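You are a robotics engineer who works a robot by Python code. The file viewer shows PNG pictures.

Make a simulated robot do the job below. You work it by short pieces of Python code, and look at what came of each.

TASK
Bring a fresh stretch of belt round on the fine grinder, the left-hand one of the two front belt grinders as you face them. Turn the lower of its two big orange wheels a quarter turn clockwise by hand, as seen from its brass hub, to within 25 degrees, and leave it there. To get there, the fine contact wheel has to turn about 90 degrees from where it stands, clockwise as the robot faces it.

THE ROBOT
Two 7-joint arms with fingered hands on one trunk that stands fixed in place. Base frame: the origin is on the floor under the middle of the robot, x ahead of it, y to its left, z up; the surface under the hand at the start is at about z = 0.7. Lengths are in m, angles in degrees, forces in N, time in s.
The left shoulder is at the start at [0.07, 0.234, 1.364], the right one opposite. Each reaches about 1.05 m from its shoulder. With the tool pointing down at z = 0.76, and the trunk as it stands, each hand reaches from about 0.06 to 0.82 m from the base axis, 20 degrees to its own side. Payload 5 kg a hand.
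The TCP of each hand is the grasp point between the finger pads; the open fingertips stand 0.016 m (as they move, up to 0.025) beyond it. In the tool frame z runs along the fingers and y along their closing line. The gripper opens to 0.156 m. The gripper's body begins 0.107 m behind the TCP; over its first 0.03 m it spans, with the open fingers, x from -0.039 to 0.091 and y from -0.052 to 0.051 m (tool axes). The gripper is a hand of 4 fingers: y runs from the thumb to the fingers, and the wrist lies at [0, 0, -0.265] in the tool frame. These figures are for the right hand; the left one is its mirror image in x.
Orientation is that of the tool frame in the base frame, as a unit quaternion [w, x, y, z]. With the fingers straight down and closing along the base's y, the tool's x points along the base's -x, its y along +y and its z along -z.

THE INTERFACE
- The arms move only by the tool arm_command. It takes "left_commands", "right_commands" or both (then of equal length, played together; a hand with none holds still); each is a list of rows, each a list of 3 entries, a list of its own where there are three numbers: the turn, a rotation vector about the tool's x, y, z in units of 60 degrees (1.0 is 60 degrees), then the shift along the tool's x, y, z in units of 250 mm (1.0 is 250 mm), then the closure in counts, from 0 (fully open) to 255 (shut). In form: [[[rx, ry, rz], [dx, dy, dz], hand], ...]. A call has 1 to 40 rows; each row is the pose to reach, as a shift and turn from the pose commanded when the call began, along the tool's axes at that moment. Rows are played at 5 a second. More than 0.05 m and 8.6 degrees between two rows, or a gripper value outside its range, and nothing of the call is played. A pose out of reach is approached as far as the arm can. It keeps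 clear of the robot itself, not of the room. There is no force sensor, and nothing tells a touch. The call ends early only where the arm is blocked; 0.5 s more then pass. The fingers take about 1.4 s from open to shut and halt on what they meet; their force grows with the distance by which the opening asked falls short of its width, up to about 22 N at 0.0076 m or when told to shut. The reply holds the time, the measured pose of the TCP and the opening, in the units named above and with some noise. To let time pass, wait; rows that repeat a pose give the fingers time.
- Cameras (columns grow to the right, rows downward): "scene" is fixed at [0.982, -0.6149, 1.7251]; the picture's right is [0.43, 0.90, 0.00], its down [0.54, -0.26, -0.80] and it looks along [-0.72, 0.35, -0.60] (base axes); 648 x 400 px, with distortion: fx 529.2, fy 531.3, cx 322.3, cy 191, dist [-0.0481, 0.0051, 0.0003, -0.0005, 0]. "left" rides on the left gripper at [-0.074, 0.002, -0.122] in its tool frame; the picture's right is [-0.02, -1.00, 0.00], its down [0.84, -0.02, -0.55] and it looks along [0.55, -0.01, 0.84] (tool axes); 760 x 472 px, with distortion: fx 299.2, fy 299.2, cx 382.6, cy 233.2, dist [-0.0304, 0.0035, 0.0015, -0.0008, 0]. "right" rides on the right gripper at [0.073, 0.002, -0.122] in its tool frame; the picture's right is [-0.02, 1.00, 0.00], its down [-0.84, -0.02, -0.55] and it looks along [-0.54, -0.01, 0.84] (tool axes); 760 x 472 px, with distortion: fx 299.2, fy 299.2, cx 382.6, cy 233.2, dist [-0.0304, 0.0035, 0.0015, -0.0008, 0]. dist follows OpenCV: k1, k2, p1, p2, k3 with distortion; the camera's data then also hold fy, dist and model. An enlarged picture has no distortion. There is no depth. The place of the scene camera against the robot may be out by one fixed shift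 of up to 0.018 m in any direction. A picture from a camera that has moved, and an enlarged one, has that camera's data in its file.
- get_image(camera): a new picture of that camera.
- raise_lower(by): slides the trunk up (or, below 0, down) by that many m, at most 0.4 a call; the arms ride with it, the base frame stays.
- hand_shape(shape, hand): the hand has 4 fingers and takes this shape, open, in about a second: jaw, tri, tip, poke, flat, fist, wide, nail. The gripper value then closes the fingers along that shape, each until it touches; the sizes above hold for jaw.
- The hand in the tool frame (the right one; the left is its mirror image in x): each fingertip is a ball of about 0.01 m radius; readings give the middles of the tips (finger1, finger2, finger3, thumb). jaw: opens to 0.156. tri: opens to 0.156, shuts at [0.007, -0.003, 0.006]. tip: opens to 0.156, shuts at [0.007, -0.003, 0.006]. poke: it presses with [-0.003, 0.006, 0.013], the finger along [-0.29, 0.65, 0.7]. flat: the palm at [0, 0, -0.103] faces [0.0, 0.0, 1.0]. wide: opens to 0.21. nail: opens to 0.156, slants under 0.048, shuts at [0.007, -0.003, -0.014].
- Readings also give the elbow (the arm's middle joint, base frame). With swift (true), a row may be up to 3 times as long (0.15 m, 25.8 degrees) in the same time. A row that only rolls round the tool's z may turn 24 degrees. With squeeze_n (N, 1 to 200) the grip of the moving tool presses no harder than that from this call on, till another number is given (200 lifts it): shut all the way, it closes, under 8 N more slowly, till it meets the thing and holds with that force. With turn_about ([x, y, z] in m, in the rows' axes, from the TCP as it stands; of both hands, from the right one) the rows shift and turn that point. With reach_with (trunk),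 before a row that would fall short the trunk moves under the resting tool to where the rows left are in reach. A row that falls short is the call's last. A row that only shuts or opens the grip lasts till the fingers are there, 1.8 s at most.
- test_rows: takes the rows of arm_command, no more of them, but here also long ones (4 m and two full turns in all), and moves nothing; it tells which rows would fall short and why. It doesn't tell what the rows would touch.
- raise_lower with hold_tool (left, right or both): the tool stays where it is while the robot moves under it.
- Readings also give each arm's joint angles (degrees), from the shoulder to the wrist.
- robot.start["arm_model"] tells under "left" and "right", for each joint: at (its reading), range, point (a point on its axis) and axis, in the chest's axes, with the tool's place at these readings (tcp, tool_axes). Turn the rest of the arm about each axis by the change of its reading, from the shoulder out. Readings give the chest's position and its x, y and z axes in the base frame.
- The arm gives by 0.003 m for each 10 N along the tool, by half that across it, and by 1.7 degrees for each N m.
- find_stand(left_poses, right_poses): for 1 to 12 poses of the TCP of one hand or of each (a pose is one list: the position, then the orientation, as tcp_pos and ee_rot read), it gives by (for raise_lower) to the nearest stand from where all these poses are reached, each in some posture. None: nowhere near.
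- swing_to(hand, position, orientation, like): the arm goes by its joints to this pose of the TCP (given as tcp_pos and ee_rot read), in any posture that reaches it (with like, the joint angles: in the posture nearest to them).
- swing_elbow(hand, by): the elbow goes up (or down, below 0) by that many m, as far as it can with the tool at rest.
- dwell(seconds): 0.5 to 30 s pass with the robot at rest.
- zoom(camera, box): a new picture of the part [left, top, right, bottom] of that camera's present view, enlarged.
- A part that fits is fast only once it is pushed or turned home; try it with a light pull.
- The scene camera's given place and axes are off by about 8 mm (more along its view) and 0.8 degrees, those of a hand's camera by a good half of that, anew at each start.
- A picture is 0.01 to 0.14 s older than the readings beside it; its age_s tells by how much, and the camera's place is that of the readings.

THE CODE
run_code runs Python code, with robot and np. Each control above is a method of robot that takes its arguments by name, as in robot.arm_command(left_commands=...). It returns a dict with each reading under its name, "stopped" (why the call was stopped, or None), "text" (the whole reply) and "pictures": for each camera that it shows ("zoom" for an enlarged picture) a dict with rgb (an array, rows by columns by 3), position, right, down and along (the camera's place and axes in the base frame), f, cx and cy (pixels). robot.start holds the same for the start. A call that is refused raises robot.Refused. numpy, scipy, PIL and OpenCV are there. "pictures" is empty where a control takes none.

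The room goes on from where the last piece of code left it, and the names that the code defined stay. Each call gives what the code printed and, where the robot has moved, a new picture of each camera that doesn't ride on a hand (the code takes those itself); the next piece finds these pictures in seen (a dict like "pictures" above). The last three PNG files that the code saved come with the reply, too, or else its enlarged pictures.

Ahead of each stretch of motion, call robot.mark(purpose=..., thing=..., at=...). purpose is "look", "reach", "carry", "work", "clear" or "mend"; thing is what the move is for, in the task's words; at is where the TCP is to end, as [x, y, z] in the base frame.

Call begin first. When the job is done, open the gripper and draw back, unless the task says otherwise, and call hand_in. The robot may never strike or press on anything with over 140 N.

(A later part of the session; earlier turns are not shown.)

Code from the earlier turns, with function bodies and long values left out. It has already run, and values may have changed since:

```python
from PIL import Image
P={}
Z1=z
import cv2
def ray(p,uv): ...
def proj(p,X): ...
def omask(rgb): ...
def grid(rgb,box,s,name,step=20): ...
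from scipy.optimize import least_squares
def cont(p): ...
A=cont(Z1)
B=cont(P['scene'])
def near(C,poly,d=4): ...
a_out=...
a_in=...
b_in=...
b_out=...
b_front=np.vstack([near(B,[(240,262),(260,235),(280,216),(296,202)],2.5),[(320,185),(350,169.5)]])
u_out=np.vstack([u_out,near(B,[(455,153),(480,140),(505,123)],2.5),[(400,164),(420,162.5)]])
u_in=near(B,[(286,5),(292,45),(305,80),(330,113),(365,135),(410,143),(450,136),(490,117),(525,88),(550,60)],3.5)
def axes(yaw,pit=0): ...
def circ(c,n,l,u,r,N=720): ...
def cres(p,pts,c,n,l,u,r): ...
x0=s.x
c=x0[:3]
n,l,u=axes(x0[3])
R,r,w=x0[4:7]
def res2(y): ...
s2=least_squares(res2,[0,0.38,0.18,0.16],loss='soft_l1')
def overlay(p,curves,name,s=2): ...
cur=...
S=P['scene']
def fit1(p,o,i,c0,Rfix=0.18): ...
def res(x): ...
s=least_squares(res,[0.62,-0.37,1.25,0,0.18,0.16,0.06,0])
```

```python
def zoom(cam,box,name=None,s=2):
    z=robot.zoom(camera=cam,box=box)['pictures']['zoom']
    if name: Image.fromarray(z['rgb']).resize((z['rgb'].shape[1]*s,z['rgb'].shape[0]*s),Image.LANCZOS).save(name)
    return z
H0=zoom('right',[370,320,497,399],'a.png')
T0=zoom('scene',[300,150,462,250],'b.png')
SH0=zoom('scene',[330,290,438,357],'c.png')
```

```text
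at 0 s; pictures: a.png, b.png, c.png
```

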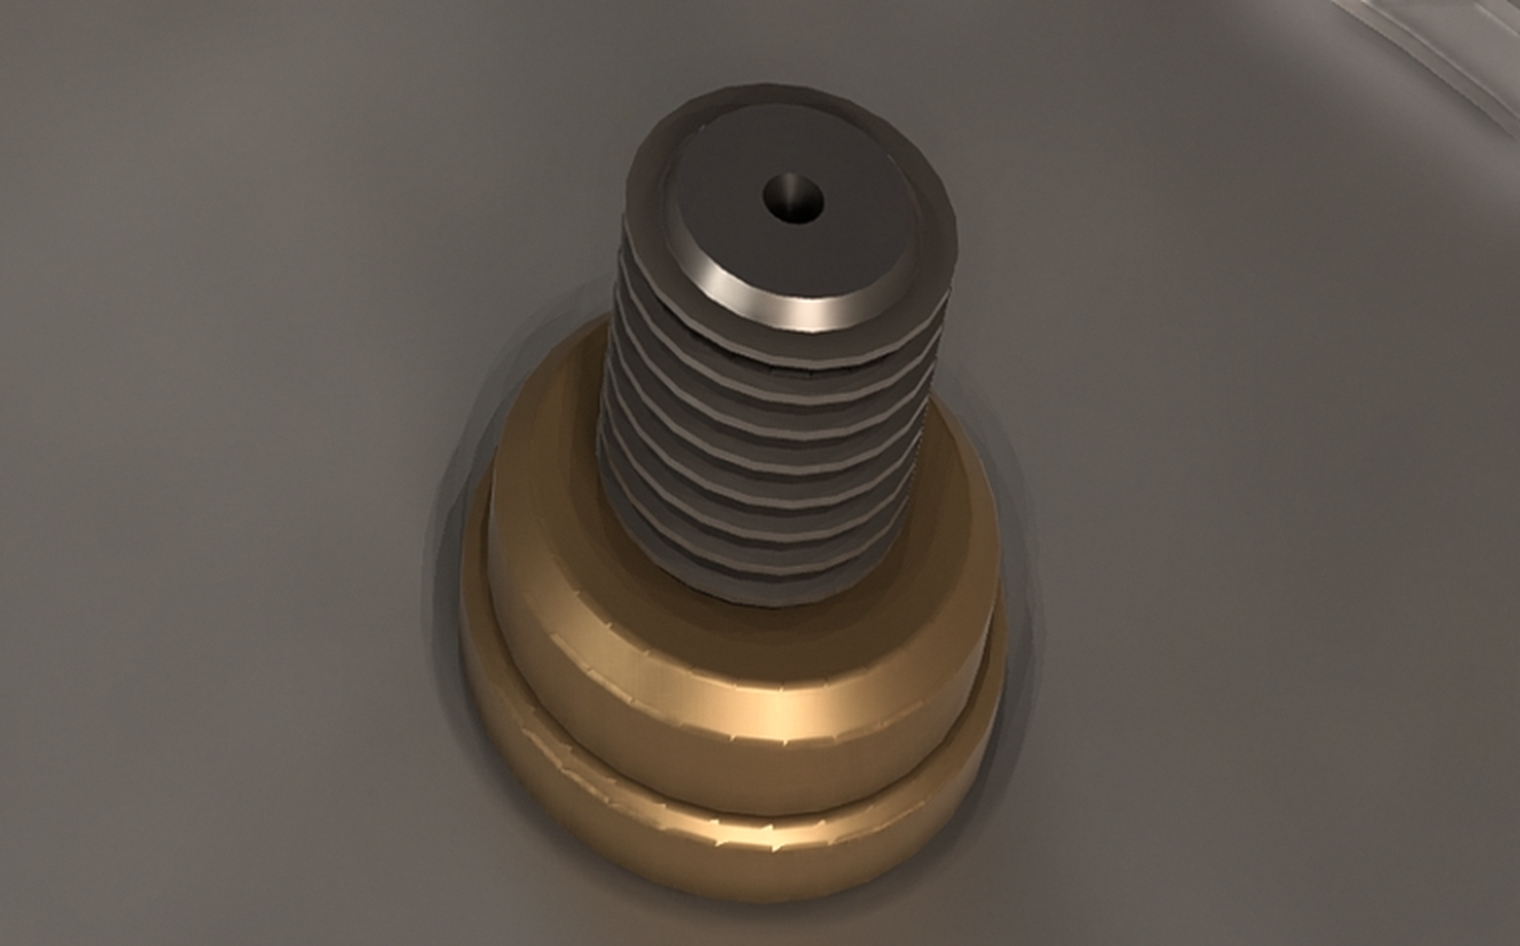

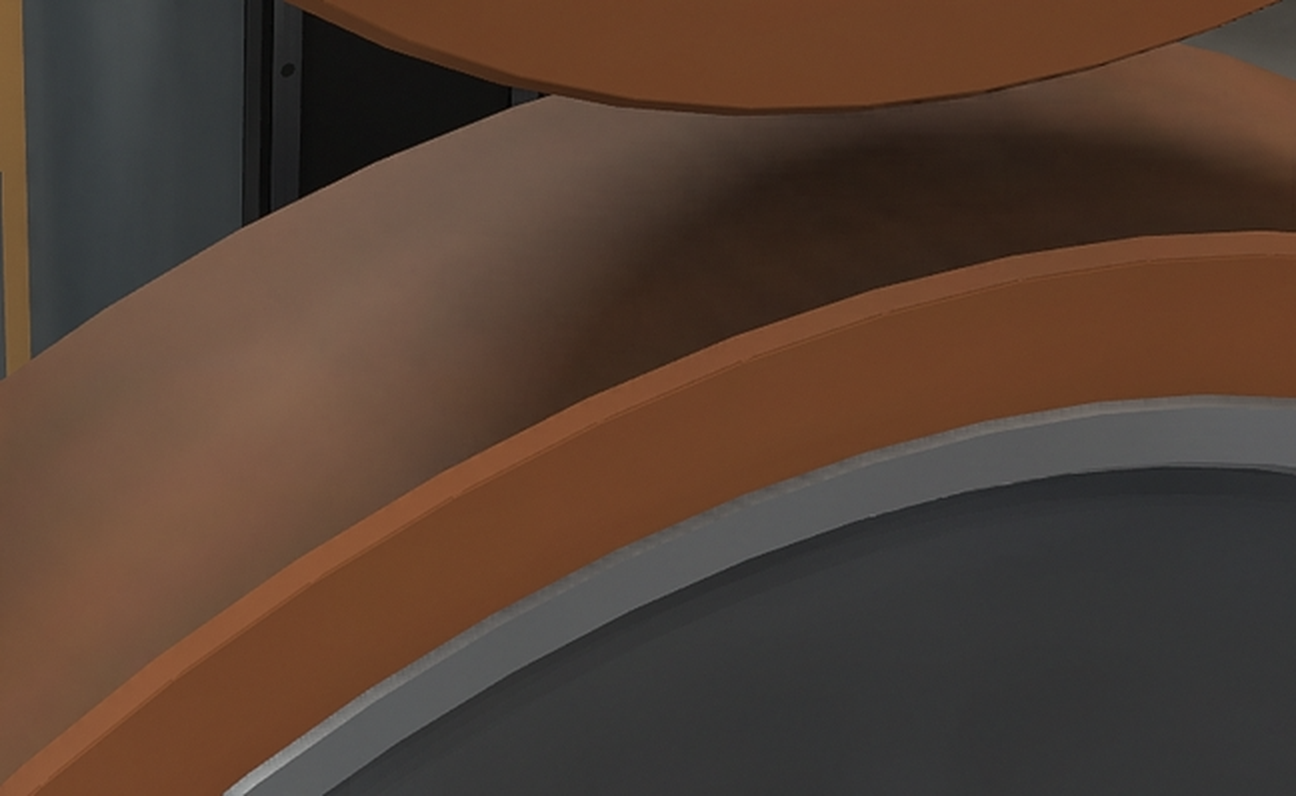

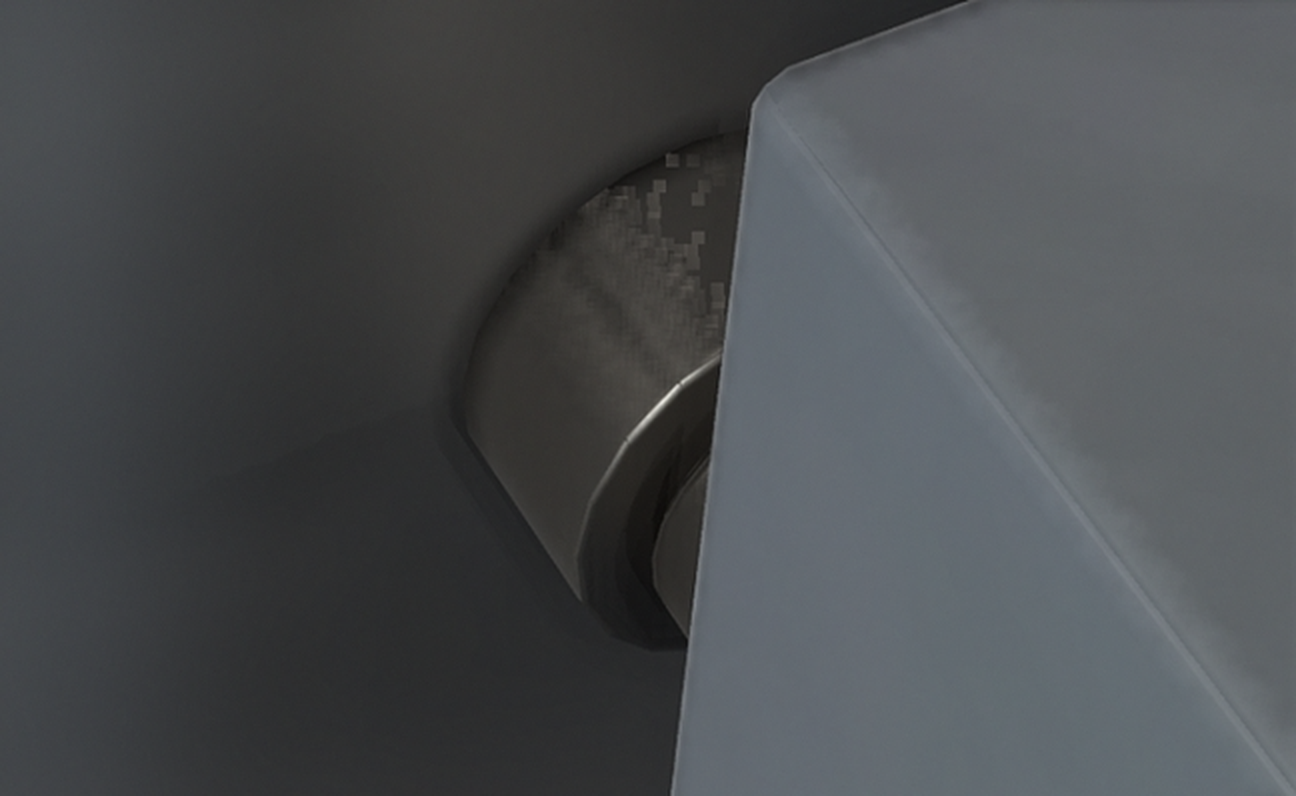

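```python
from scipy.spatial.transform import Rotation as Rot
def pose(rd,h):
    q=rd[h+'_ee_rot']; return np.array(rd[h+'_tcp_pos']),Rot.from_quat([q[1],q[2],q[3],q[0]]).as_matrix()
REF=[zoom('scene',[215,140,545,400]) for i in range(4)]
rd=robot.get_image(camera='scene')
p,Rm=pose(robot.start,'right')
tips=p+np.array(robot.start['right_fingertips'])@Rm.T
zf=zoom('scene',[100,60,208,127])
sph=lambda c,pp,r=0.01:circ(c,pp['along'],pp['right'],pp['down'],r,40)
overlay(zf,[sph(t,zf) for t in tips],'a.png')
print(proj(zf,tips))
zl=zoom('left',[480,0,680,200],'b.png')
zr=zoom('right',[320,10,460,250],'c.png')
```

```text
[[1095.50368723   78.02725764]
 [1163.67455715  147.77623754]
 [ 453.34591042  290.46512619]
 [ 411.83272996  212.36555714]]
at 0 s; pictures: a.png, b.png, c.png
```

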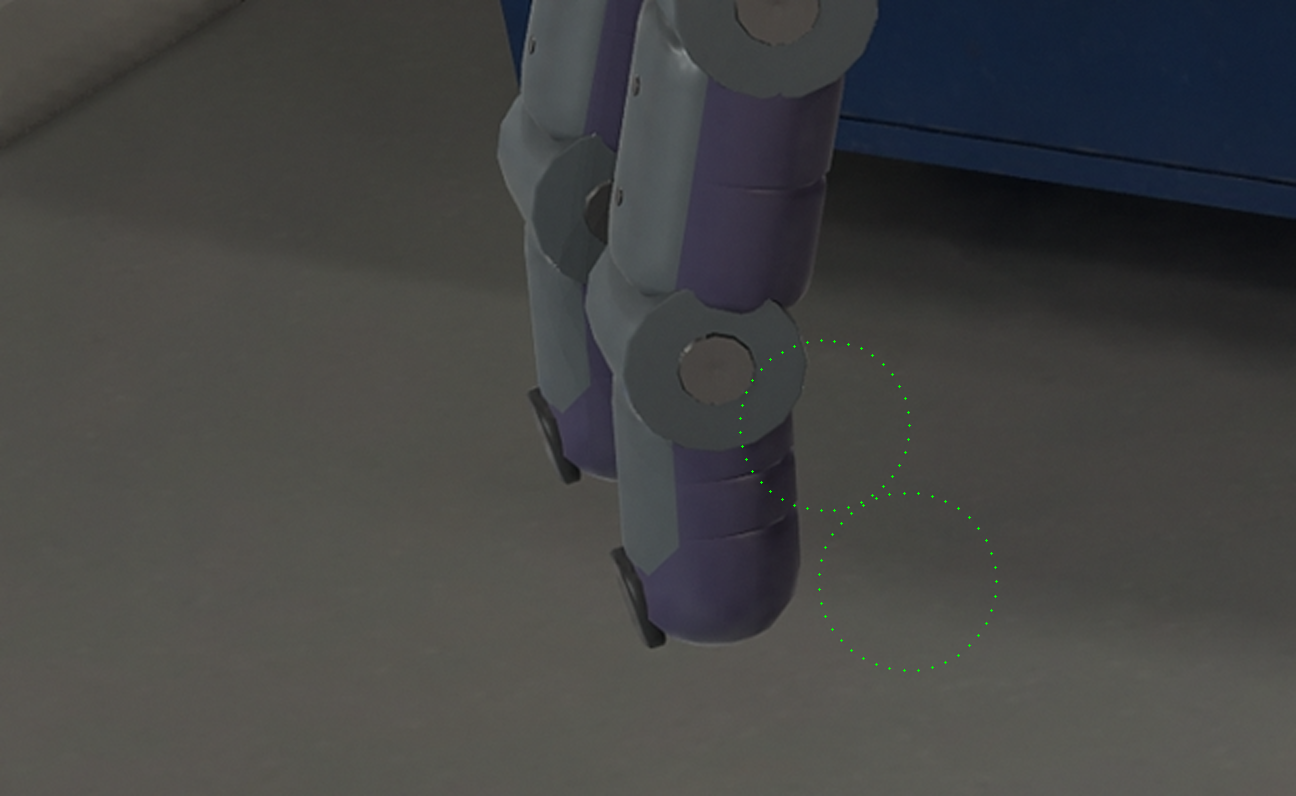

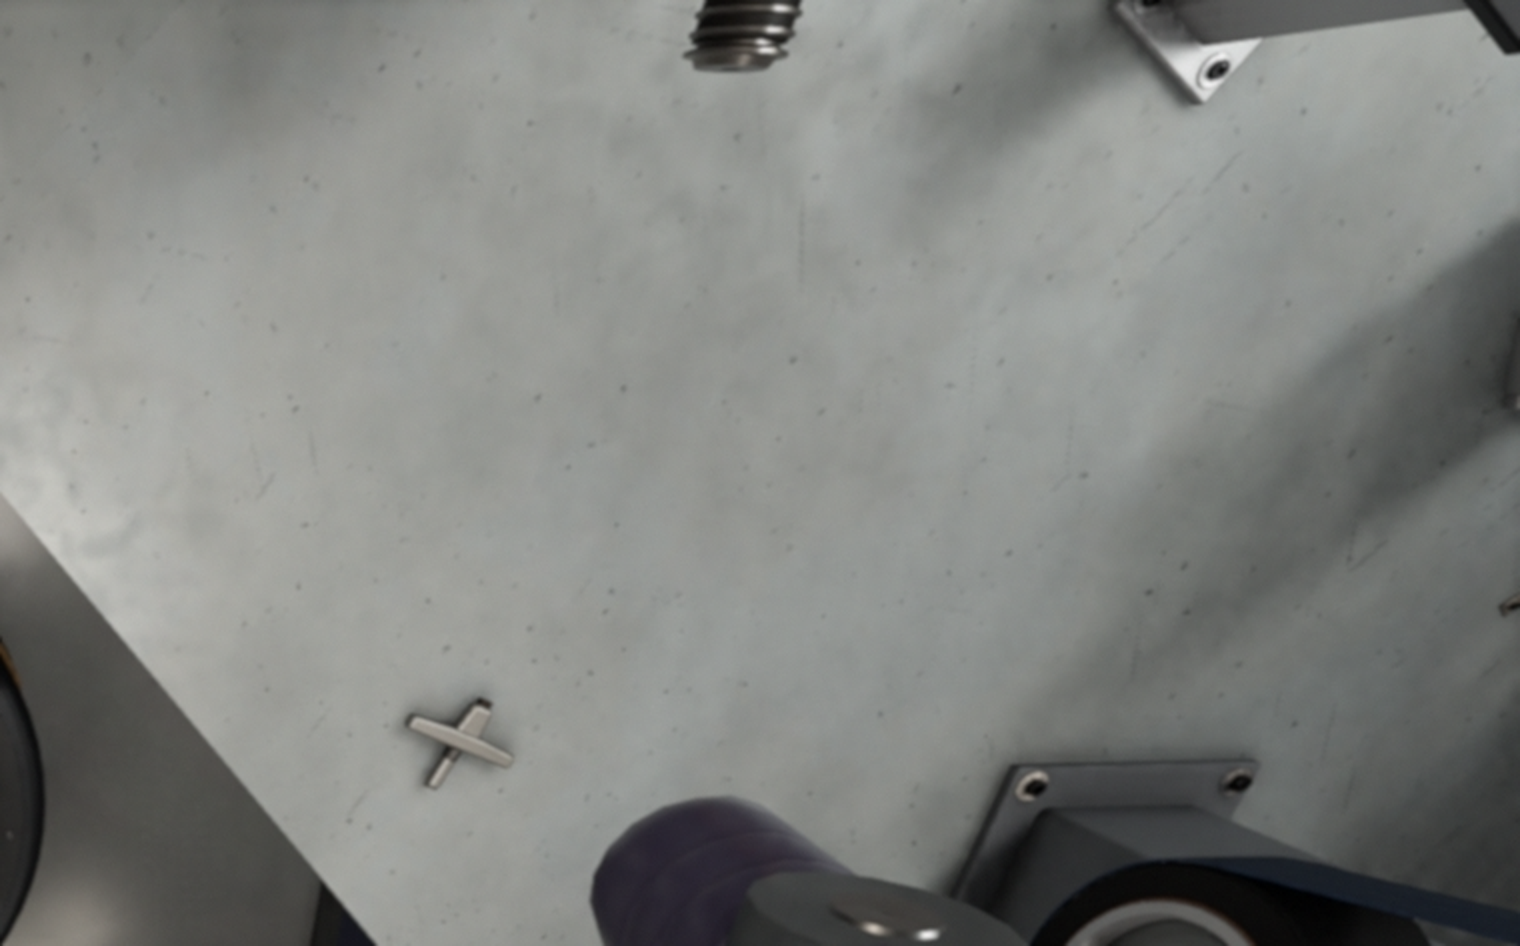

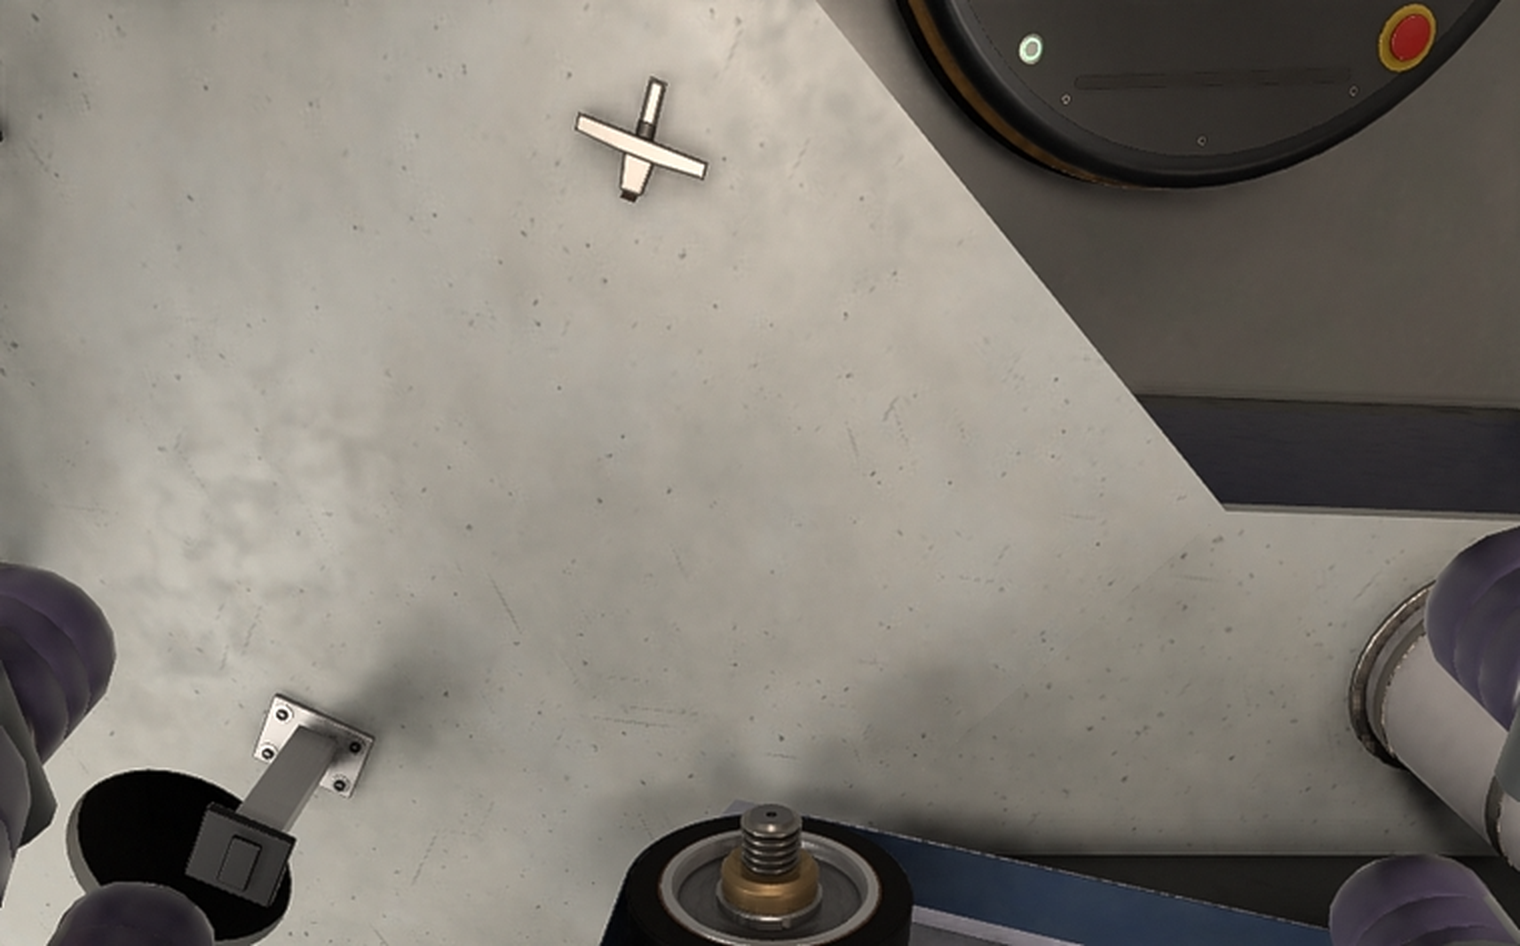

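```python
def tri(obs):
    A=np.zeros((3,3));b=np.zeros(3)
    for p,uv in obs:
        d=ray(p,uv)[0];M=np.eye(3)-np.outer(d,d);A+=M;b+=M@p['position']
    X=np.linalg.solve(A,b)
    return X.round(4),[round(float(np.linalg.norm(np.cross(ray(p,uv)[0],X-p['position']))),4) for p,uv in obs]
h=lambda x,y:((x+.5)/2-.5,(y+.5)/2-.5)
print('small stud',tri([(zl,h(736,62)),(zr,h(771,815))]))
print('cross ends',tri([(zl,h(412,720)),(zr,h(705,171))]),tri([(zl,h(510,761)),(zr,h(579,121))]),tri([(zl,h(432,782)),(zr,h(657,80))]))
print('table corner',tri([(P['left'],h(778,131)),(zr,h(1225,511))]))
print('bolt',tri([(zl,h(1216,69)),(zr,h(282,714))]))
print('motor/cap',tri([(P['left'],h(150,88)),(P['right'],h(1519,300))]))
c1=np.array([0.6408,-0.368,1.265]);n,l,u=axes(np.radians(-1.0))
def onaxis(p,uv,c,n):
    d=ray(p,uv)[0];s=np.linalg.lstsq(np.c_[d,-n],c-p['position'],rcond=None)[0]
    return s[1],np.linalg.norm(p['position']+s[0]*d-c-s[1]*n)
print('stud end',onaxis(H0,h(793,198),c1,n))
def fitc(p,pts,c,n,x0):
    _,l,u=axes(np.arctan2(n[1],n[0]))
    pts=np.array([h(*q) for q in pts])
    s=least_squares(lambda x:cres(p,pts,c+x[0]*n+x[2]*l,n,l,u,x[1]),[*x0,0]);return s.x.round(4),np.std(s.fun).round(2)
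print('stud ring',fitc(H0,[(626,200),(660,125),(770,84),(880,118),(957,240),(920,325),(810,362),(700,325)],c1,n,[-.07,.017]))
print('brass top outer',fitc(H0,[(492,480),(510,580),(590,670),(690,725),(785,742),(880,728),(960,675),(998,560),(960,430),(540,365)],c1,n,[-.03,.03]))
print('brass low',fitc(H0,[(488,570),(520,680),(600,760),(700,805),(780,816),(870,795),(950,730),(990,640)],c1,n,[-.02,.03]))
print('flange top',fitc(H0,[(464,560),(480,670),(540,750),(620,810),(720,843),(780,848),(870,830),(950,775),(1002,660)],c1,n,[-.01,.03]))
print('flange bottom',fitc(H0,[(462,620),(490,730),(560,820),(660,882),(765,902),(870,875),(950,810),(995,720)],c1,n,[-.0,.03]))
```

```text
small stud (array([ 0.584 , -0.4137,  0.9208]), [0.0007, 0.0007])
cross ends (array([ 0.2587, -0.4461,  0.7086]), [0.0002, 0.0002]) (array([ 0.2322, -0.5197,  0.7069]), [0.0001, 0.0001]) (array([ 0.2137, -0.4734,  0.7011]), [0.0007, 0.0007])
table corner (array([ 0.4702, -0.0844,  0.6955]), [0.0016, 0.0016])
bolt (array([ 0.6103, -0.7854,  0.6996]), [0.0016, 0.0016])
motor/cap (array([0.5201, 0.7694, 0.627 ]), [0.0173, 0.0173])
stud end (np.float64(-0.06940851355500477), np.float64(0.0013222045215611601))
stud ring (array([-0.0655,  0.0186,  0.0014]), np.float64(0.36))
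brass top outer (array([-0.0115,  0.0304,  0.0009]), np.float64(1.89))
brass low (array([0.0022, 0.031 , 0.001 ]), np.float64(0.93))
flange top (array([0.0049, 0.0334, 0.0006]), np.float64(0.96))
flange bottom (array([0.0159, 0.0333, 0.001 ]), np.float64(1.01))
at 0 s; pictures: none, as the robot has not moved
```

```python
print('other small stud',tri([(P['left'],h(1300,438)),(S,h(118,632))]))
print('other plate bolt',tri([(zl,h(1238,782)),(P['right'],h(378,81))]))
from scipy.spatial.transform import Slerp
def rows_from(p0,R0,poses,grips):
    out=[]
    for (p,Rm),g in zip(poses,grips):
        rv=Rot.from_matrix(R0.T@Rm).as_rotvec()
        out.append([list(map(float,np.degrees(rv)/60)),list(map(float,R0.T@(p-p0)/0.25)),int(round(g))])
    return out
def Rtool(roll,n=n):
    # fingers along the axis; roll 0: camera below; positive = clockwise as the robot sees it
    z=n;x=np.array([0,0,-1.]);x=x-(x@z)*z;x/=np.linalg.norm(x);y=np.cross(z,x)
    return np.c_[x,y,z]@Rot.from_euler('z',roll,degrees=True).as_matrix()
p0,R0=pose(robot.start,'right')
for roll in (0,-45,-90,-135,45,90,180):
    poses=[(c1-0.14*n,Rtool(roll)),(c1-0.01*n,Rtool(roll)),(c1-0.01*n,Rtool(roll+45)),(c1-0.01*n,Rtool(roll+90)),(c1-0.14*n,Rtool(roll+90))]
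    try:
        t=robot.test_rows(right_commands=rows_from(p0,R0,poses,[100]*5)); print(roll,t['text'])
    except robot.Refused as e: print(roll,'ref',e)
```

```text
other small stud (array([ 0.1457, -0.7904,  0.9084]), [0.0036, 0.0036])
other plate bolt (array([ 0.2559, -0.8159,  0.8666]), [0.0362, 0.0362])
0 right hand would fall short: row 1, 2, 3, 4, 5 (row 1: joint 4 at its end (1 is at the shoulder); short by 0.109 m and 41.0 degrees; the last pose is in reach with the trunk moved by 0.05 m; with reach_with the robot looks for a place from which the rows are in reach)
right fingertips at the last pose, as now bent (base frame): [[0.506, -0.343, 1.351], [0.506, -0.387, 1.351], [0.506, -0.386, 1.177], [0.507, -0.342, 1.177]]
-45 right hand would fall short: row 1, 2, 3, 5 (row 1: joint 4 at its end (1 is at the shoulder); short by 0.126 m and 51.0 degrees; the last pose is in reach with the trunk moved by 0.05 m; with reach_with the robot looks for a place from which the rows are in reach)
right fingertips at the last pose, as now bent (base frame): [[0.508, -0.288, 1.31], [0.507, -0.319, 1.342], [0.505, -0.442, 1.218], [0.505, -0.41, 1.187]]
-90 right hand would fall short: row 1, 2, 3, 4, 5 (row 1: joint 4 at its end (1 is at the shoulder); short by 0.134 m and 67.0 degrees; the last pose is in reach with the trunk moved by 0.05 m; with reach_with the robot looks for a place from which the rows are in reach)
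right fingertips at the last pose, as now bent (base frame): [[0.508, -0.278, 1.243], [0.508, -0.278, 1.287], [0.504, -0.452, 1.286], [0.505, -0.452, 1.242]]
-135 right hand would fall short: row 1, 2, 3, 4, 5 (row 1: joint 4 at its end (1 is at the shoulder); short by 0.137 m and 84.0 degrees; the last pose is in reach with the trunk moved by 0.05 m; with reach_with the robot looks for a place from which the rows are in reach)
right fingertips at the last pose, as now bent (base frame): [[0.507, -0.318, 1.187], [0.508, -0.287, 1.219], [0.505, -0.411, 1.341], [0.505, -0.442, 1.31]]
45 right hand would fall short: row 1, 2, 3, 4, 5 (row 1: joint 4 at its end (1 is at the shoulder); short by 0.086 m and 36.0 degrees; the last pose is in reach with the trunk moved by 0.05 m; with reach_with the robot looks for a place from which the rows are in reach)
right fingertips at the last pose, as now bent (base frame): [[0.505, -0.411, 1.341], [0.505, -0.442, 1.31], [0.507, -0.318, 1.187], [0.508, -0.287, 1.219]]
90 right hand would fall short: row 1, 2, 3, 4, 5 (row 1: joint 2, 4 at its end (1 is at the shoulder); short by 0.069 m and 35.0 degrees; the last pose is in reach with the trunk moved by 0.05 m; with reach_with the robot looks for a place from which the rows are in reach)
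right fingertips at the last pose, as now bent (base frame): [[0.504, -0.452, 1.286], [0.505, -0.452, 1.242], [0.508, -0.278, 1.243], [0.508, -0.278, 1.287]]
180 right hand would fall short: row 1, 2, 3, 4, 5 (row 1: joint 4 at its end (1 is at the shoulder); short by 0.132 m and 98.0 degrees; the last pose is in reach with the trunk moved by 0.05 m; with reach_with the robot looks for a place from which the rows are in reach)
right fingertips at the last pose, as now bent (base frame): [[0.506, -0.386, 1.177], [0.507, -0.342, 1.177], [0.506, -0.343, 1.351], [0.506, -0.387, 1.351]]
at 0 s; pictures: scene
```

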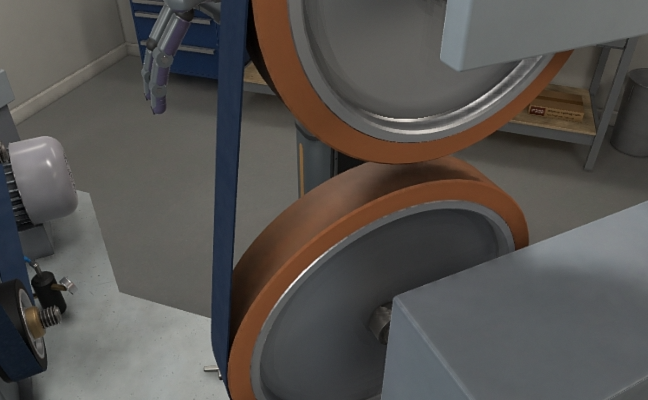

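```python
AM=robot.start['arm_model']
def fk(hd,q,chest=np.array([0.0011,-0.0005,1.3636])):
    m=AM[hd];Rc=np.eye(3);t=np.zeros(3);pts=[]
    for i in range(7):
        a=np.array(m['axis'][i]);a=a/np.linalg.norm(a);pt=np.array(m['point'][i])
        pts.append(Rc@pt+t+chest)
        Ri=Rot.from_rotvec(a*np.radians(q[i]-m['at'][i])).as_matrix()
        t=Rc@(pt-Ri@pt)+t;Rc=Rc@Ri
    return Rc@np.array(m['tcp'])+t+chest,Rc@np.array(m['tool_axes']).T,np.array(pts)
def ik(hd,p,Rm,q0,dz=0,wreg=1e-4):
    m=AM[hd];lo,hi=np.array(m['range']).T;ch=np.array([0.0011,-0.0005,1.3636+dz])
    def f(q):
        a,B,_=fk(hd,q,ch)
        return np.r_[(a-p)*10,Rot.from_matrix(B.T@Rm).as_rotvec()*2,wreg*(q-q0)]
    s=least_squares(f,np.clip(q0,lo+1.01,hi-1.01),bounds=(lo+1,hi-1))
    return s.x,np.linalg.norm(s.fun[:6]),fk(hd,s.x,ch)[2]
q0=np.array(AM['right']['at'])
print(fk('right',q0))
for dz in (0,0.08,0.12,0.17):
  for roll in (0,-45):
    q=q0.copy();print('dz',dz,'roll',roll)
    sl=Slerp([0,1],Rot.from_matrix([R0,Rtool(roll)]));pa=p0+[0,0,dz];pb=c1-0.11*n;em=0
    for s_ in np.linspace(0,1,11)[1:]:
        q,e,pts=ik('right',pa+(pb-pa)*s_,sl(s_).as_matrix(),q,dz);em=max(em,e)
    print('  pre',q.round(0),round(em,3),pts[3].round(2))
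    for rr in (0,45,90):
        q,e,pts=ik('right',c1-0.01*n,Rtool(roll+rr),q,dz);print('  ',rr,q.round(0),round(e,3),pts[3].round(2))
```

```text
(array([ 0.3137, -0.4334,  1.3995]), array([[-1.e+00, -1.e-03,  6.e-04],
       [-1.e-03,  1.e+00, -2.e-04],
       [-6.e-04, -2.e-04, -1.e+00]]), array([[ 0.071 , -0.1572,  1.3637],
       [ 0.071 , -0.2338,  1.3637],
       [ 0.0153, -0.3097,  1.4112],
       [-0.0877, -0.4964,  1.5382],
       [ 0.0391, -0.5152,  1.5923],
       [ 0.3135, -0.4334,  1.6641],
       [ 0.3136, -0.4334,  1.6091]]))
dz 0 roll 0
  pre [ 126.  146. -130.  143. -125.   12.   94.] 0.292 [-0.14 -0.45  1.19]
   0 [ 151.  136. -146.  136. -155.   28.  120.] 0.0 [-0.02 -0.49  1.14]
   45 [ 151.  136. -146.  136. -155.   28.  165.] 0.0 [-0.02 -0.49  1.14]
   90 [ 154.  146. -146.  131. -125.   26.  171.] 0.226 [-0.03 -0.45  1.1 ]
dz 0 roll -45
  pre [  73.  123. -105.  143.  -66.  -34.    7.] 0.431 [-0.09 -0.55  1.4 ]
   0 [  73.  104. -100.  133.  -45.  -39.   -9.] 0.0 [ 0.02 -0.58  1.37]
   45 [  79.  104. -106.  133.  -45.  -38.   34.] 0.0 [ 0.02 -0.58  1.36]
   90 [  86.  104. -112.  133.  -45.  -37.   78.] 0.0 [ 0.01 -0.58  1.36]
dz 0.08 roll 0
  pre [ 123.  146. -136.  143. -158.    9.  122.] 0.279 [-0.15 -0.45  1.27]
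   0 [ 141.  132. -146.  133. -163.   19.  130.] 0.165 [-0.05 -0.51  1.26]
   45 [ 141.  133. -146.  133. -160.   18.  171.] 0.178 [-0.05 -0.5   1.25]
   90 [ 139.  135. -146.  126. -118.    9.  171.] 0.38 [-0.06 -0.49  1.25]
dz 0.08 roll -45
  pre [ 123.  146. -136.  143. -158.    9.   77.] 0.455 [-0.15 -0.45  1.27]
   0 [ 141.  132. -146.  133. -163.   19.   85.] 0.165 [-0.05 -0.51  1.26]
   45 [ 141.  132. -146.  133. -163.   19.  130.] 0.165 [-0.05 -0.51  1.26]
   90 [ 141.  133. -146.  133. -160.   18.  171.] 0.178 [-0.05 -0.5   1.25]
dz 0.12 roll 0
  pre [ 123.  146. -140.  140. -163.    6.  124.] 0.28 [-0.15 -0.45  1.31]
   0 [ 137.  130. -146.  130. -163.   14.  132.] 0.293 [-0.05 -0.52  1.31]
   45 [ 137.  131. -146.  130. -159.   13.  171.] 0.307 [-0.06 -0.51  1.31]
   90 [ 106.   97. -146.  122.  -63.  -46.  137.] 0.0 [ 0.06 -0.58  1.45]
dz 0.12 roll -45
  pre [  74.  110. -123.  133.  -74.  -49.    8.] 0.468 [-0.02 -0.57  1.49]
   0 [  79.   95. -119.  123.  -62.  -48.    4.] 0.0 [ 0.07 -0.59  1.47]
   45 [  80.   95. -121.  123.  -62.  -48.   49.] 0.0 [ 0.07 -0.59  1.47]
   90 [  81.   95. -122.  123.  -62.  -48.   94.] 0.0 [ 0.07 -0.59  1.47]
dz 0.17 roll 0
  pre [ 37. 100. -94. 127. -73. -62.  57.] 0.247 [ 0.05 -0.59  1.55]
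   0 [ 42.  89. -89. 117. -65. -53.  53.] 0.0 [ 0.1  -0.58  1.51]
   45 [ 42.  89. -88. 117. -65. -53.  98.] 0.0 [ 0.1  -0.58  1.51]
   90 [ 42.  89. -88. 117. -65. -53. 143.] 0.0 [ 0.1  -0.58  1.51]
dz 0.17 roll -45
  pre [ 123.  146. -146.  134. -159.   -1.   70.] 0.462 [-0.15 -0.45  1.36]
   0 [ 132.  126. -146.  127. -163.   10.   89.] 0.472 [-0.05 -0.53  1.38]
   45 [ 132.  126. -146.  127. -163.   10.  134.] 0.472 [-0.05 -0.53  1.38]
   90 [ 132.  128. -146.  126. -157.    8.  171.] 0.49 [-0.06 -0.52  1.38]
at 0 s; pictures: none, as the robot has not moved
```

```python
def Rdir(yaw,pit,roll):
    y_,p_=np.radians([yaw,pit]);z=np.array([np.cos(y_)*np.cos(p_),np.sin(y_)*np.cos(p_),-np.sin(p_)])
    return Rtool(roll,z)
def ease(N):
    t=np.arange(1,N+1)/N
    return 0.5*t+0.5*(0.5-0.5*np.cos(np.pi*t))
def seg_w(pa,Ra,pb,Rb,N,bulge=np.zeros(3)):
    # the wrist goes straight (plus a bulge), the hand turns evenly
    sl=Slerp([0,1],Rot.from_matrix([Ra,Rb]));wa=pa-0.265*Ra[:,2];wb=pb-0.265*Rb[:,2];out=[]
    for s_ in ease(N):
        Rm=sl(min(s_,1)).as_matrix();out.append((wa+(wb-wa)*s_+4*s_*(1-s_)*bulge+0.265*Rm[:,2],Rm))
    return out
def seg(pa,Ra,pb,Rb,N):
    sl=Slerp([0,1],Rot.from_matrix([Ra,Rb]))
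    return [(pa+(pb-pa)*s_,sl(min(s_,1)).as_matrix()) for s_ in ease(N)]
Rpre=Rdir(17,18,-45);ppre=np.array([0.535,-0.372,1.27])
path1=seg_w(p0,R0,ppre,Rpre,15)
pg=c1-0.011*n
path2=seg(ppre,Rpre,pg,Rtool(-45),6)
path3=seg(pg,Rtool(-45),pg,Rtool(45),10)
path4=seg(pg,Rtool(45),np.array([0.52,-0.385,1.275]),Rdir(19,18,45),6)
al=path1+path2+path3+path4
q=q0.copy()
for p_,R_ in al:
    q,e,pts=ik('right',p_,R_,q,0,3e-4);print(p_.round(3),q.round(0),round(e,3),pts[3].round(2),round(np.linalg.norm(pts[5]-pts[1]),3))
print(robot.test_rows(right_commands=rows_from(p0,R0,al,[70]*len(al)))['text'])
```

```text
[ 0.326 -0.438  1.389] [ 51. 133. -26. 117. -52. 101.  91.] 0.0 [-0.09 -0.5   1.53] 0.427
[ 0.342 -0.441  1.375] [ 53. 132. -29. 118. -55.  97.  89.] 0.0 [-0.09 -0.51  1.52] 0.417
[ 0.361 -0.445  1.359] [ 56. 131. -32. 120. -58.  92.  86.] 0.0 [-0.09 -0.51  1.51] 0.404
[ 0.383 -0.447  1.344] [ 59. 130. -36. 122. -61.  86.  83.] 0.0 [-0.1  -0.52  1.5 ] 0.391
[ 0.406 -0.448  1.328] [ 61. 129. -40. 125. -64.  79.  80.] 0.0 [-0.1  -0.52  1.48] 0.376
[ 0.43  -0.447  1.315] [ 64. 129. -45. 127. -67.  72.  76.] 0.0 [-0.1  -0.52  1.47] 0.362
[ 0.453 -0.443  1.303] [ 67. 129. -50. 129. -70.  63.  72.] 0.0 [-0.11 -0.52  1.46] 0.349
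[ 0.475 -0.437  1.294] [ 70. 129. -56. 131. -73.  55.  67.] 0.0 [-0.11 -0.52  1.45] 0.337
[ 0.493 -0.429  1.286] [ 72. 129. -61. 132. -75.  47.  62.] 0.0 [-0.11 -0.52  1.44] 0.327
[ 0.508 -0.419  1.281] [ 74. 129. -67. 133. -76.  39.  56.] 0.0 [-0.12 -0.53  1.43] 0.32
[ 0.519 -0.409  1.277] [ 77. 129. -73. 134. -76.  31.  49.] 0.0 [-0.12 -0.53  1.42] 0.314
[ 0.527 -0.398  1.275] [ 80. 128. -80. 135. -75.  26.  41.] 0.0 [-0.12 -0.53  1.4 ] 0.311
[ 0.531 -0.388  1.273] [ 85. 128. -87. 135. -73.  21.  31.] 0.0 [-0.12 -0.53  1.38] 0.309
[ 0.534 -0.379  1.271] [ 90. 128. -94. 136. -70.  19.  22.] 0.0 [-0.12 -0.53  1.36] 0.308
[ 0.535 -0.372  1.27 ] [  95.  129. -101.  136.  -68.   18.   14.] 0.0 [-0.12 -0.53  1.34] 0.308
[ 0.546 -0.372  1.269] [ 91. 127. -99. 136. -71.  12.  19.] 0.0 [-0.11 -0.54  1.35] 0.307
[ 0.563 -0.371  1.269] [  97.  124. -101.  135.  -97.   12.   45.] 0.001 [-0.1  -0.54  1.34] 0.307
[ 0.582 -0.37   1.268] [ 117.  124. -115.  136. -122.   19.   64.] 0.001 [-0.08 -0.54  1.27] 0.31
[ 0.602 -0.369  1.266] [ 132.  127. -129.  137. -139.   24.   74.] 0.0 [-0.06 -0.53  1.22] 0.318
[ 0.619 -0.368  1.266] [ 143.  130. -139.  137. -151.   27.   78.] 0.0 [-0.04 -0.52  1.18] 0.328
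[ 0.63  -0.368  1.265] [ 149.  134. -145.  137. -157.   28.   80.] 0.0 [-0.02 -0.5   1.15] 0.336
[ 0.63  -0.368  1.265] [ 150.  135. -145.  137. -156.   28.   82.] 0.0 [-0.02 -0.49  1.14] 0.336
[ 0.63  -0.368  1.265] [ 151.  137. -146.  136. -154.   28.   87.] 0.0 [-0.02 -0.49  1.14] 0.336
[ 0.63  -0.368  1.265] [ 151.  137. -146.  136. -154.   28.   96.] 0.0 [-0.02 -0.49  1.14] 0.336
[ 0.63  -0.368  1.265] [ 151.  137. -146.  136. -154.   28.  107.] 0.0 [-0.02 -0.49  1.14] 0.336
[ 0.63  -0.368  1.265] [ 151.  137. -146.  136. -154.   28.  119.] 0.0 [-0.02 -0.49  1.14] 0.336
[ 0.63  -0.368  1.265] [ 151.  137. -146.  136. -154.   28.  130.] 0.0 [-0.02 -0.49  1.14] 0.336
[ 0.63  -0.368  1.265] [ 151.  137. -146.  136. -154.   28.  141.] 0.0 [-0.02 -0.49  1.14] 0.336
[ 0.63  -0.368  1.265] [ 151.  137. -146.  136. -154.   28.  150.] 0.0 [-0.02 -0.49  1.14] 0.336
[ 0.63  -0.368  1.265] [ 151.  137. -146.  136. -154.   28.  158.] 0.0 [-0.02 -0.49  1.14] 0.336
[ 0.63  -0.368  1.265] [ 151.  137. -146.  136. -154.   28.  164.] 0.0 [-0.02 -0.49  1.14] 0.336
[ 0.617 -0.37   1.266] [ 145.  133. -140.  137. -146.   27.  161.] 0.0 [-0.04 -0.5   1.16] 0.327
[ 0.598 -0.373  1.268] [ 134.  130. -130.  136. -132.   23.  154.] 0.0 [-0.06 -0.52  1.2 ] 0.318
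[ 0.575 -0.376  1.27 ] [ 125.  130. -122.  135. -110.   21.  136.] 0.0 [-0.09 -0.52  1.23] 0.311
[ 0.552 -0.38   1.272] [ 125.  134. -121.  135.  -92.   28.  117.] 0.0 [-0.1  -0.51  1.22] 0.309
[ 0.533 -0.383  1.274] [ 126.  137. -118.  135.  -84.   35.  109.] 0.0 [-0.11 -0.5   1.21] 0.311
[ 0.52  -0.385  1.275] [ 126.  138. -117.  134.  -80.   40.  105.] 0.0 [-0.12 -0.49  1.21] 0.315
every row is in reach
right fingertips at the last pose, as now bent (base frame): [[0.513, -0.305, 1.316], [0.532, -0.331, 1.346], [0.536, -0.46, 1.229], [0.517, -0.433, 1.199]]
at 0 s; pictures: scene
```

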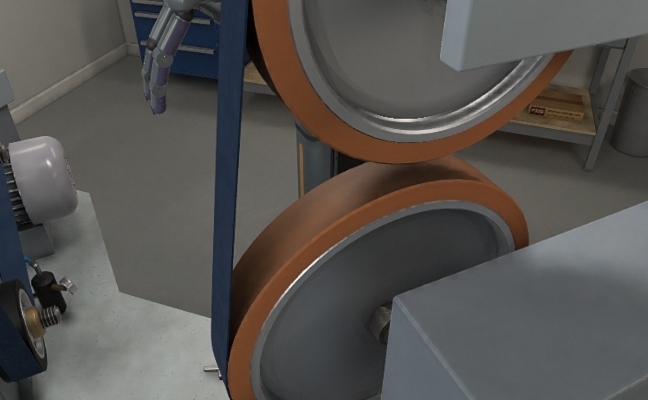

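```python
FR0=[zoom('right',[290,270,580,460]) for i in range(4)]
boxes=[[225,200,345,330],[270,160,400,240],[370,150,500,230],[420,160,540,260]]
TR0=[[zoom('scene',b) for i in range(3)] for b in boxes]
robot.mark(purpose='reach',thing='lower orange wheel of the fine grinder (brass hub)',at=list(map(float,ppre)))
rd=robot.arm_command(right_commands=rows_from(p0,R0,path1,np.linspace(5,75,len(path1))))
print(rd['text'])
cp,cR=ppre.copy(),Rpre.copy()
V1=robot.get_image(camera='right')['pictures']['right']
cur=[circ(c1,n,l,u,.18,200),circ(c1,n,l,u,.1606,200),circ(c1-.0655*n,n,l,u,.0186,40),circ(c1+.016*n,n,l,u,.0333,60)]
overlay(V1,cur,'a.png')
```

```text
time_s: 3.5
left_tcp_pos: [0.4481, -0.0681, 1.4587]
left_ee_rot: [-0.001, 0.0, 1.0, 0.0]
left_finger_gap: 0.1558
left_shape: jaw
left_fingertips: [[-0.0217, 0.0882, 0.0056], [0.0217, 0.0881, 0.0061], [0.0224, -0.0879, 0.0059], [-0.0214, -0.0882, 0.0062]]
left_joint angles: [117.9, 16.3, -74.9, 79.6, -65.2, 115.5, -17.3]
left_elbow: [0.3725, 0.3023, 1.5308]
right_tcp_pos: [0.535, -0.3733, 1.2686]
right_ee_rot: [0.569, -0.415, 0.695, -0.145]
right_finger_gap: 0.1098
right_shape: jaw
right_fingertips: [[0.0221, 0.0648, 0.0069], [-0.022, 0.0657, 0.0069], [-0.0218, -0.0642, 0.0074], [0.0223, -0.0642, 0.0062]]
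right_joint angles: [93.0, 128.5, -98.7, 136.1, -66.8, 17.3, 14.3]
right_elbow: [-0.1246, -0.5312, 1.3433]
right joints allow a turn about the tool's z of: [210.0, -190.0]
trunk travel left (down, up): [-0.75, 0.19]
chest position: [-0.0001, -0.0006, 1.359]
chest axes: [[1.0, 0.0, 0.0], [0.0, 1.0, 0.0003], [0.0, -0.0003, 1.0]]
at 4 s; pictures: scene, a.png
```

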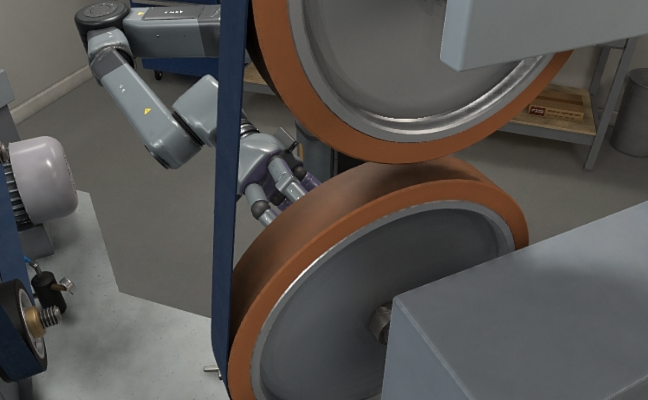

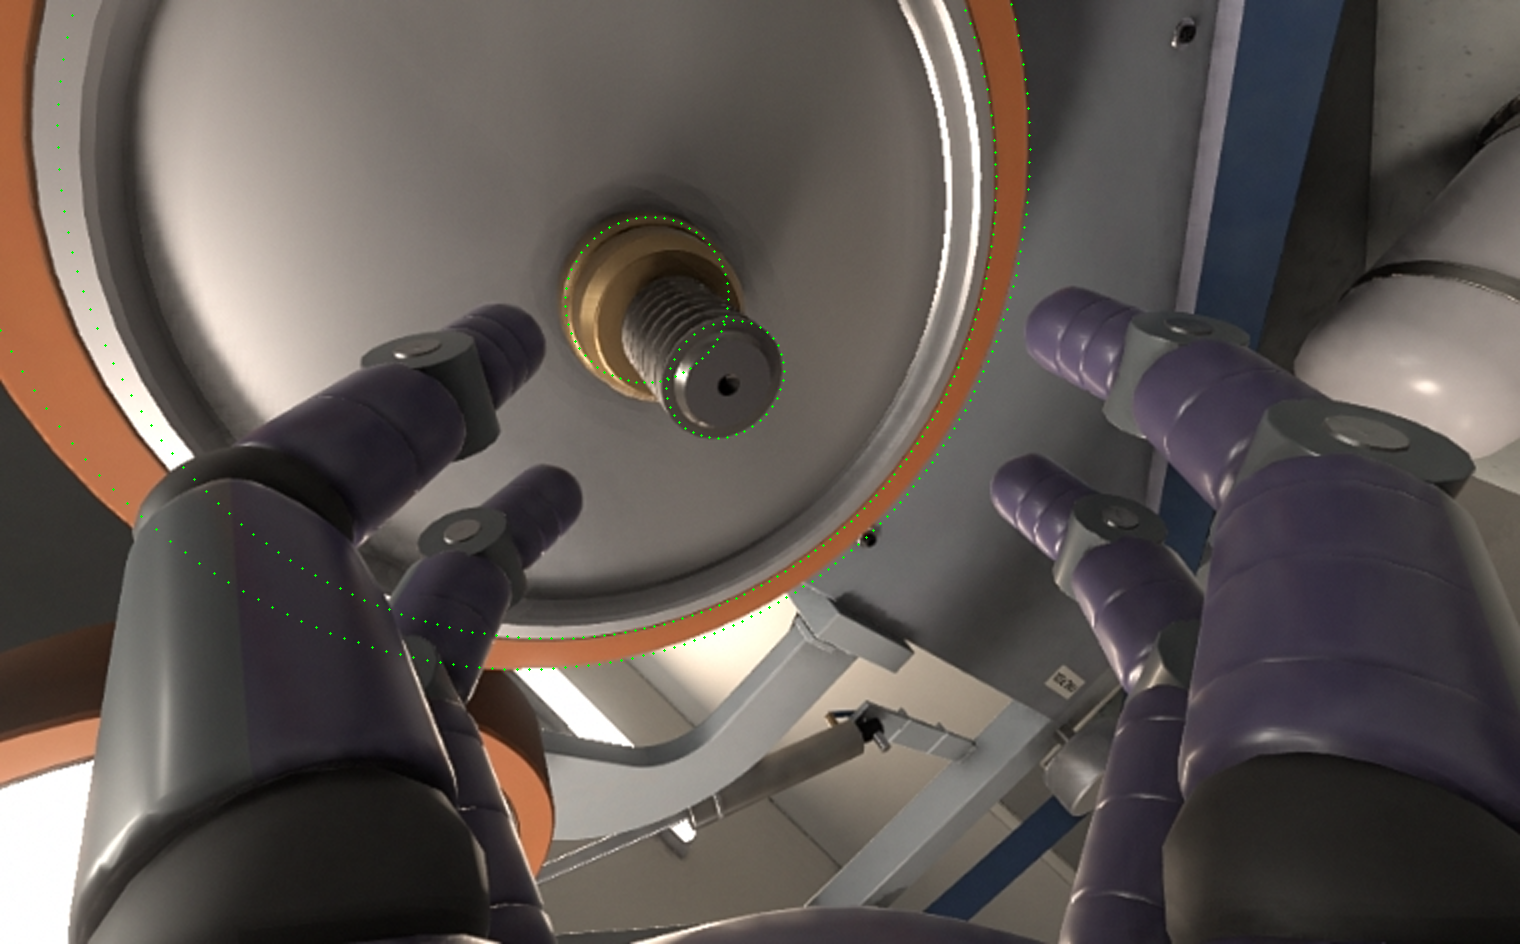

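```python
C=cont(V1)
v_out=near(C,np.array([(1012,5),(1028,100),(1026,220),(1000,330),(950,440),(880,525),(800,590),(700,640),(600,664),(500,668)])/2,3)
v_out=np.vstack([v_out,near(C,np.array([(3,385),(50,455),(125,520)])/2,4)])
v_in=near(C,np.array([(968,5),(992,100),(994,220),(975,330),(925,440),(860,520),(790,575),(700,618),(600,638),(505,638)])/2,2.5)
v_in=np.vstack([v_in,near(C,np.array([(35,5),(27,100),(38,220),(70,330),(120,420),(160,462)])/2,4)])
H1=zoom('right',[270,95,410,230],'b.png')
def res(x):
    c=x[:3];n,l,u=axes(x[3],x[6]);R,r=x[4:6]
    return np.concatenate([cres(Z1,a_out,c,n,l,u,R)/1.5,cres(Z1,a_in,c,n,l,u,r)/1.5,cres(V1,v_out,c,n,l,u,R),cres(V1,v_in,c,n,l,u,r)])
s=least_squares(res,[*c1,0,0.18,0.16,0],loss='soft_l1');print(s.x.round(4),np.degrees(s.x[[3,6]]),np.std(s.fun))
x1=s.x
print('stud end',tri([(H0,h(793,198)),(V1,h(729,384))]))
pp,RR=pose(rd,'right');tips=pp+np.array(rd['right_fingertips'])@RR.T
cc=x1[:3];nn,ll,uu=axes(x1[3],x1[6])
overlay(V1,[circ(cc,nn,ll,uu,x1[4],200),circ(cc,nn,ll,uu,x1[5],200)]+[circ(t,(t-V1['position'])/np.linalg.norm(t-V1['position']),*np.linalg.svd((t-V1['position'])[None])[2][1:],0.01,40) for t in tips],'a.png')
```

```text
[ 0.6397 -0.3661  1.2689 -0.0612  0.1808  0.1625 -0.0177] [-3.505226  -1.0133987] 1.2876817762175465
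stud end (array([ 0.5732, -0.3661,  1.2647]), [0.001, 0.001])
at 4 s; pictures: b.png, a.png
```

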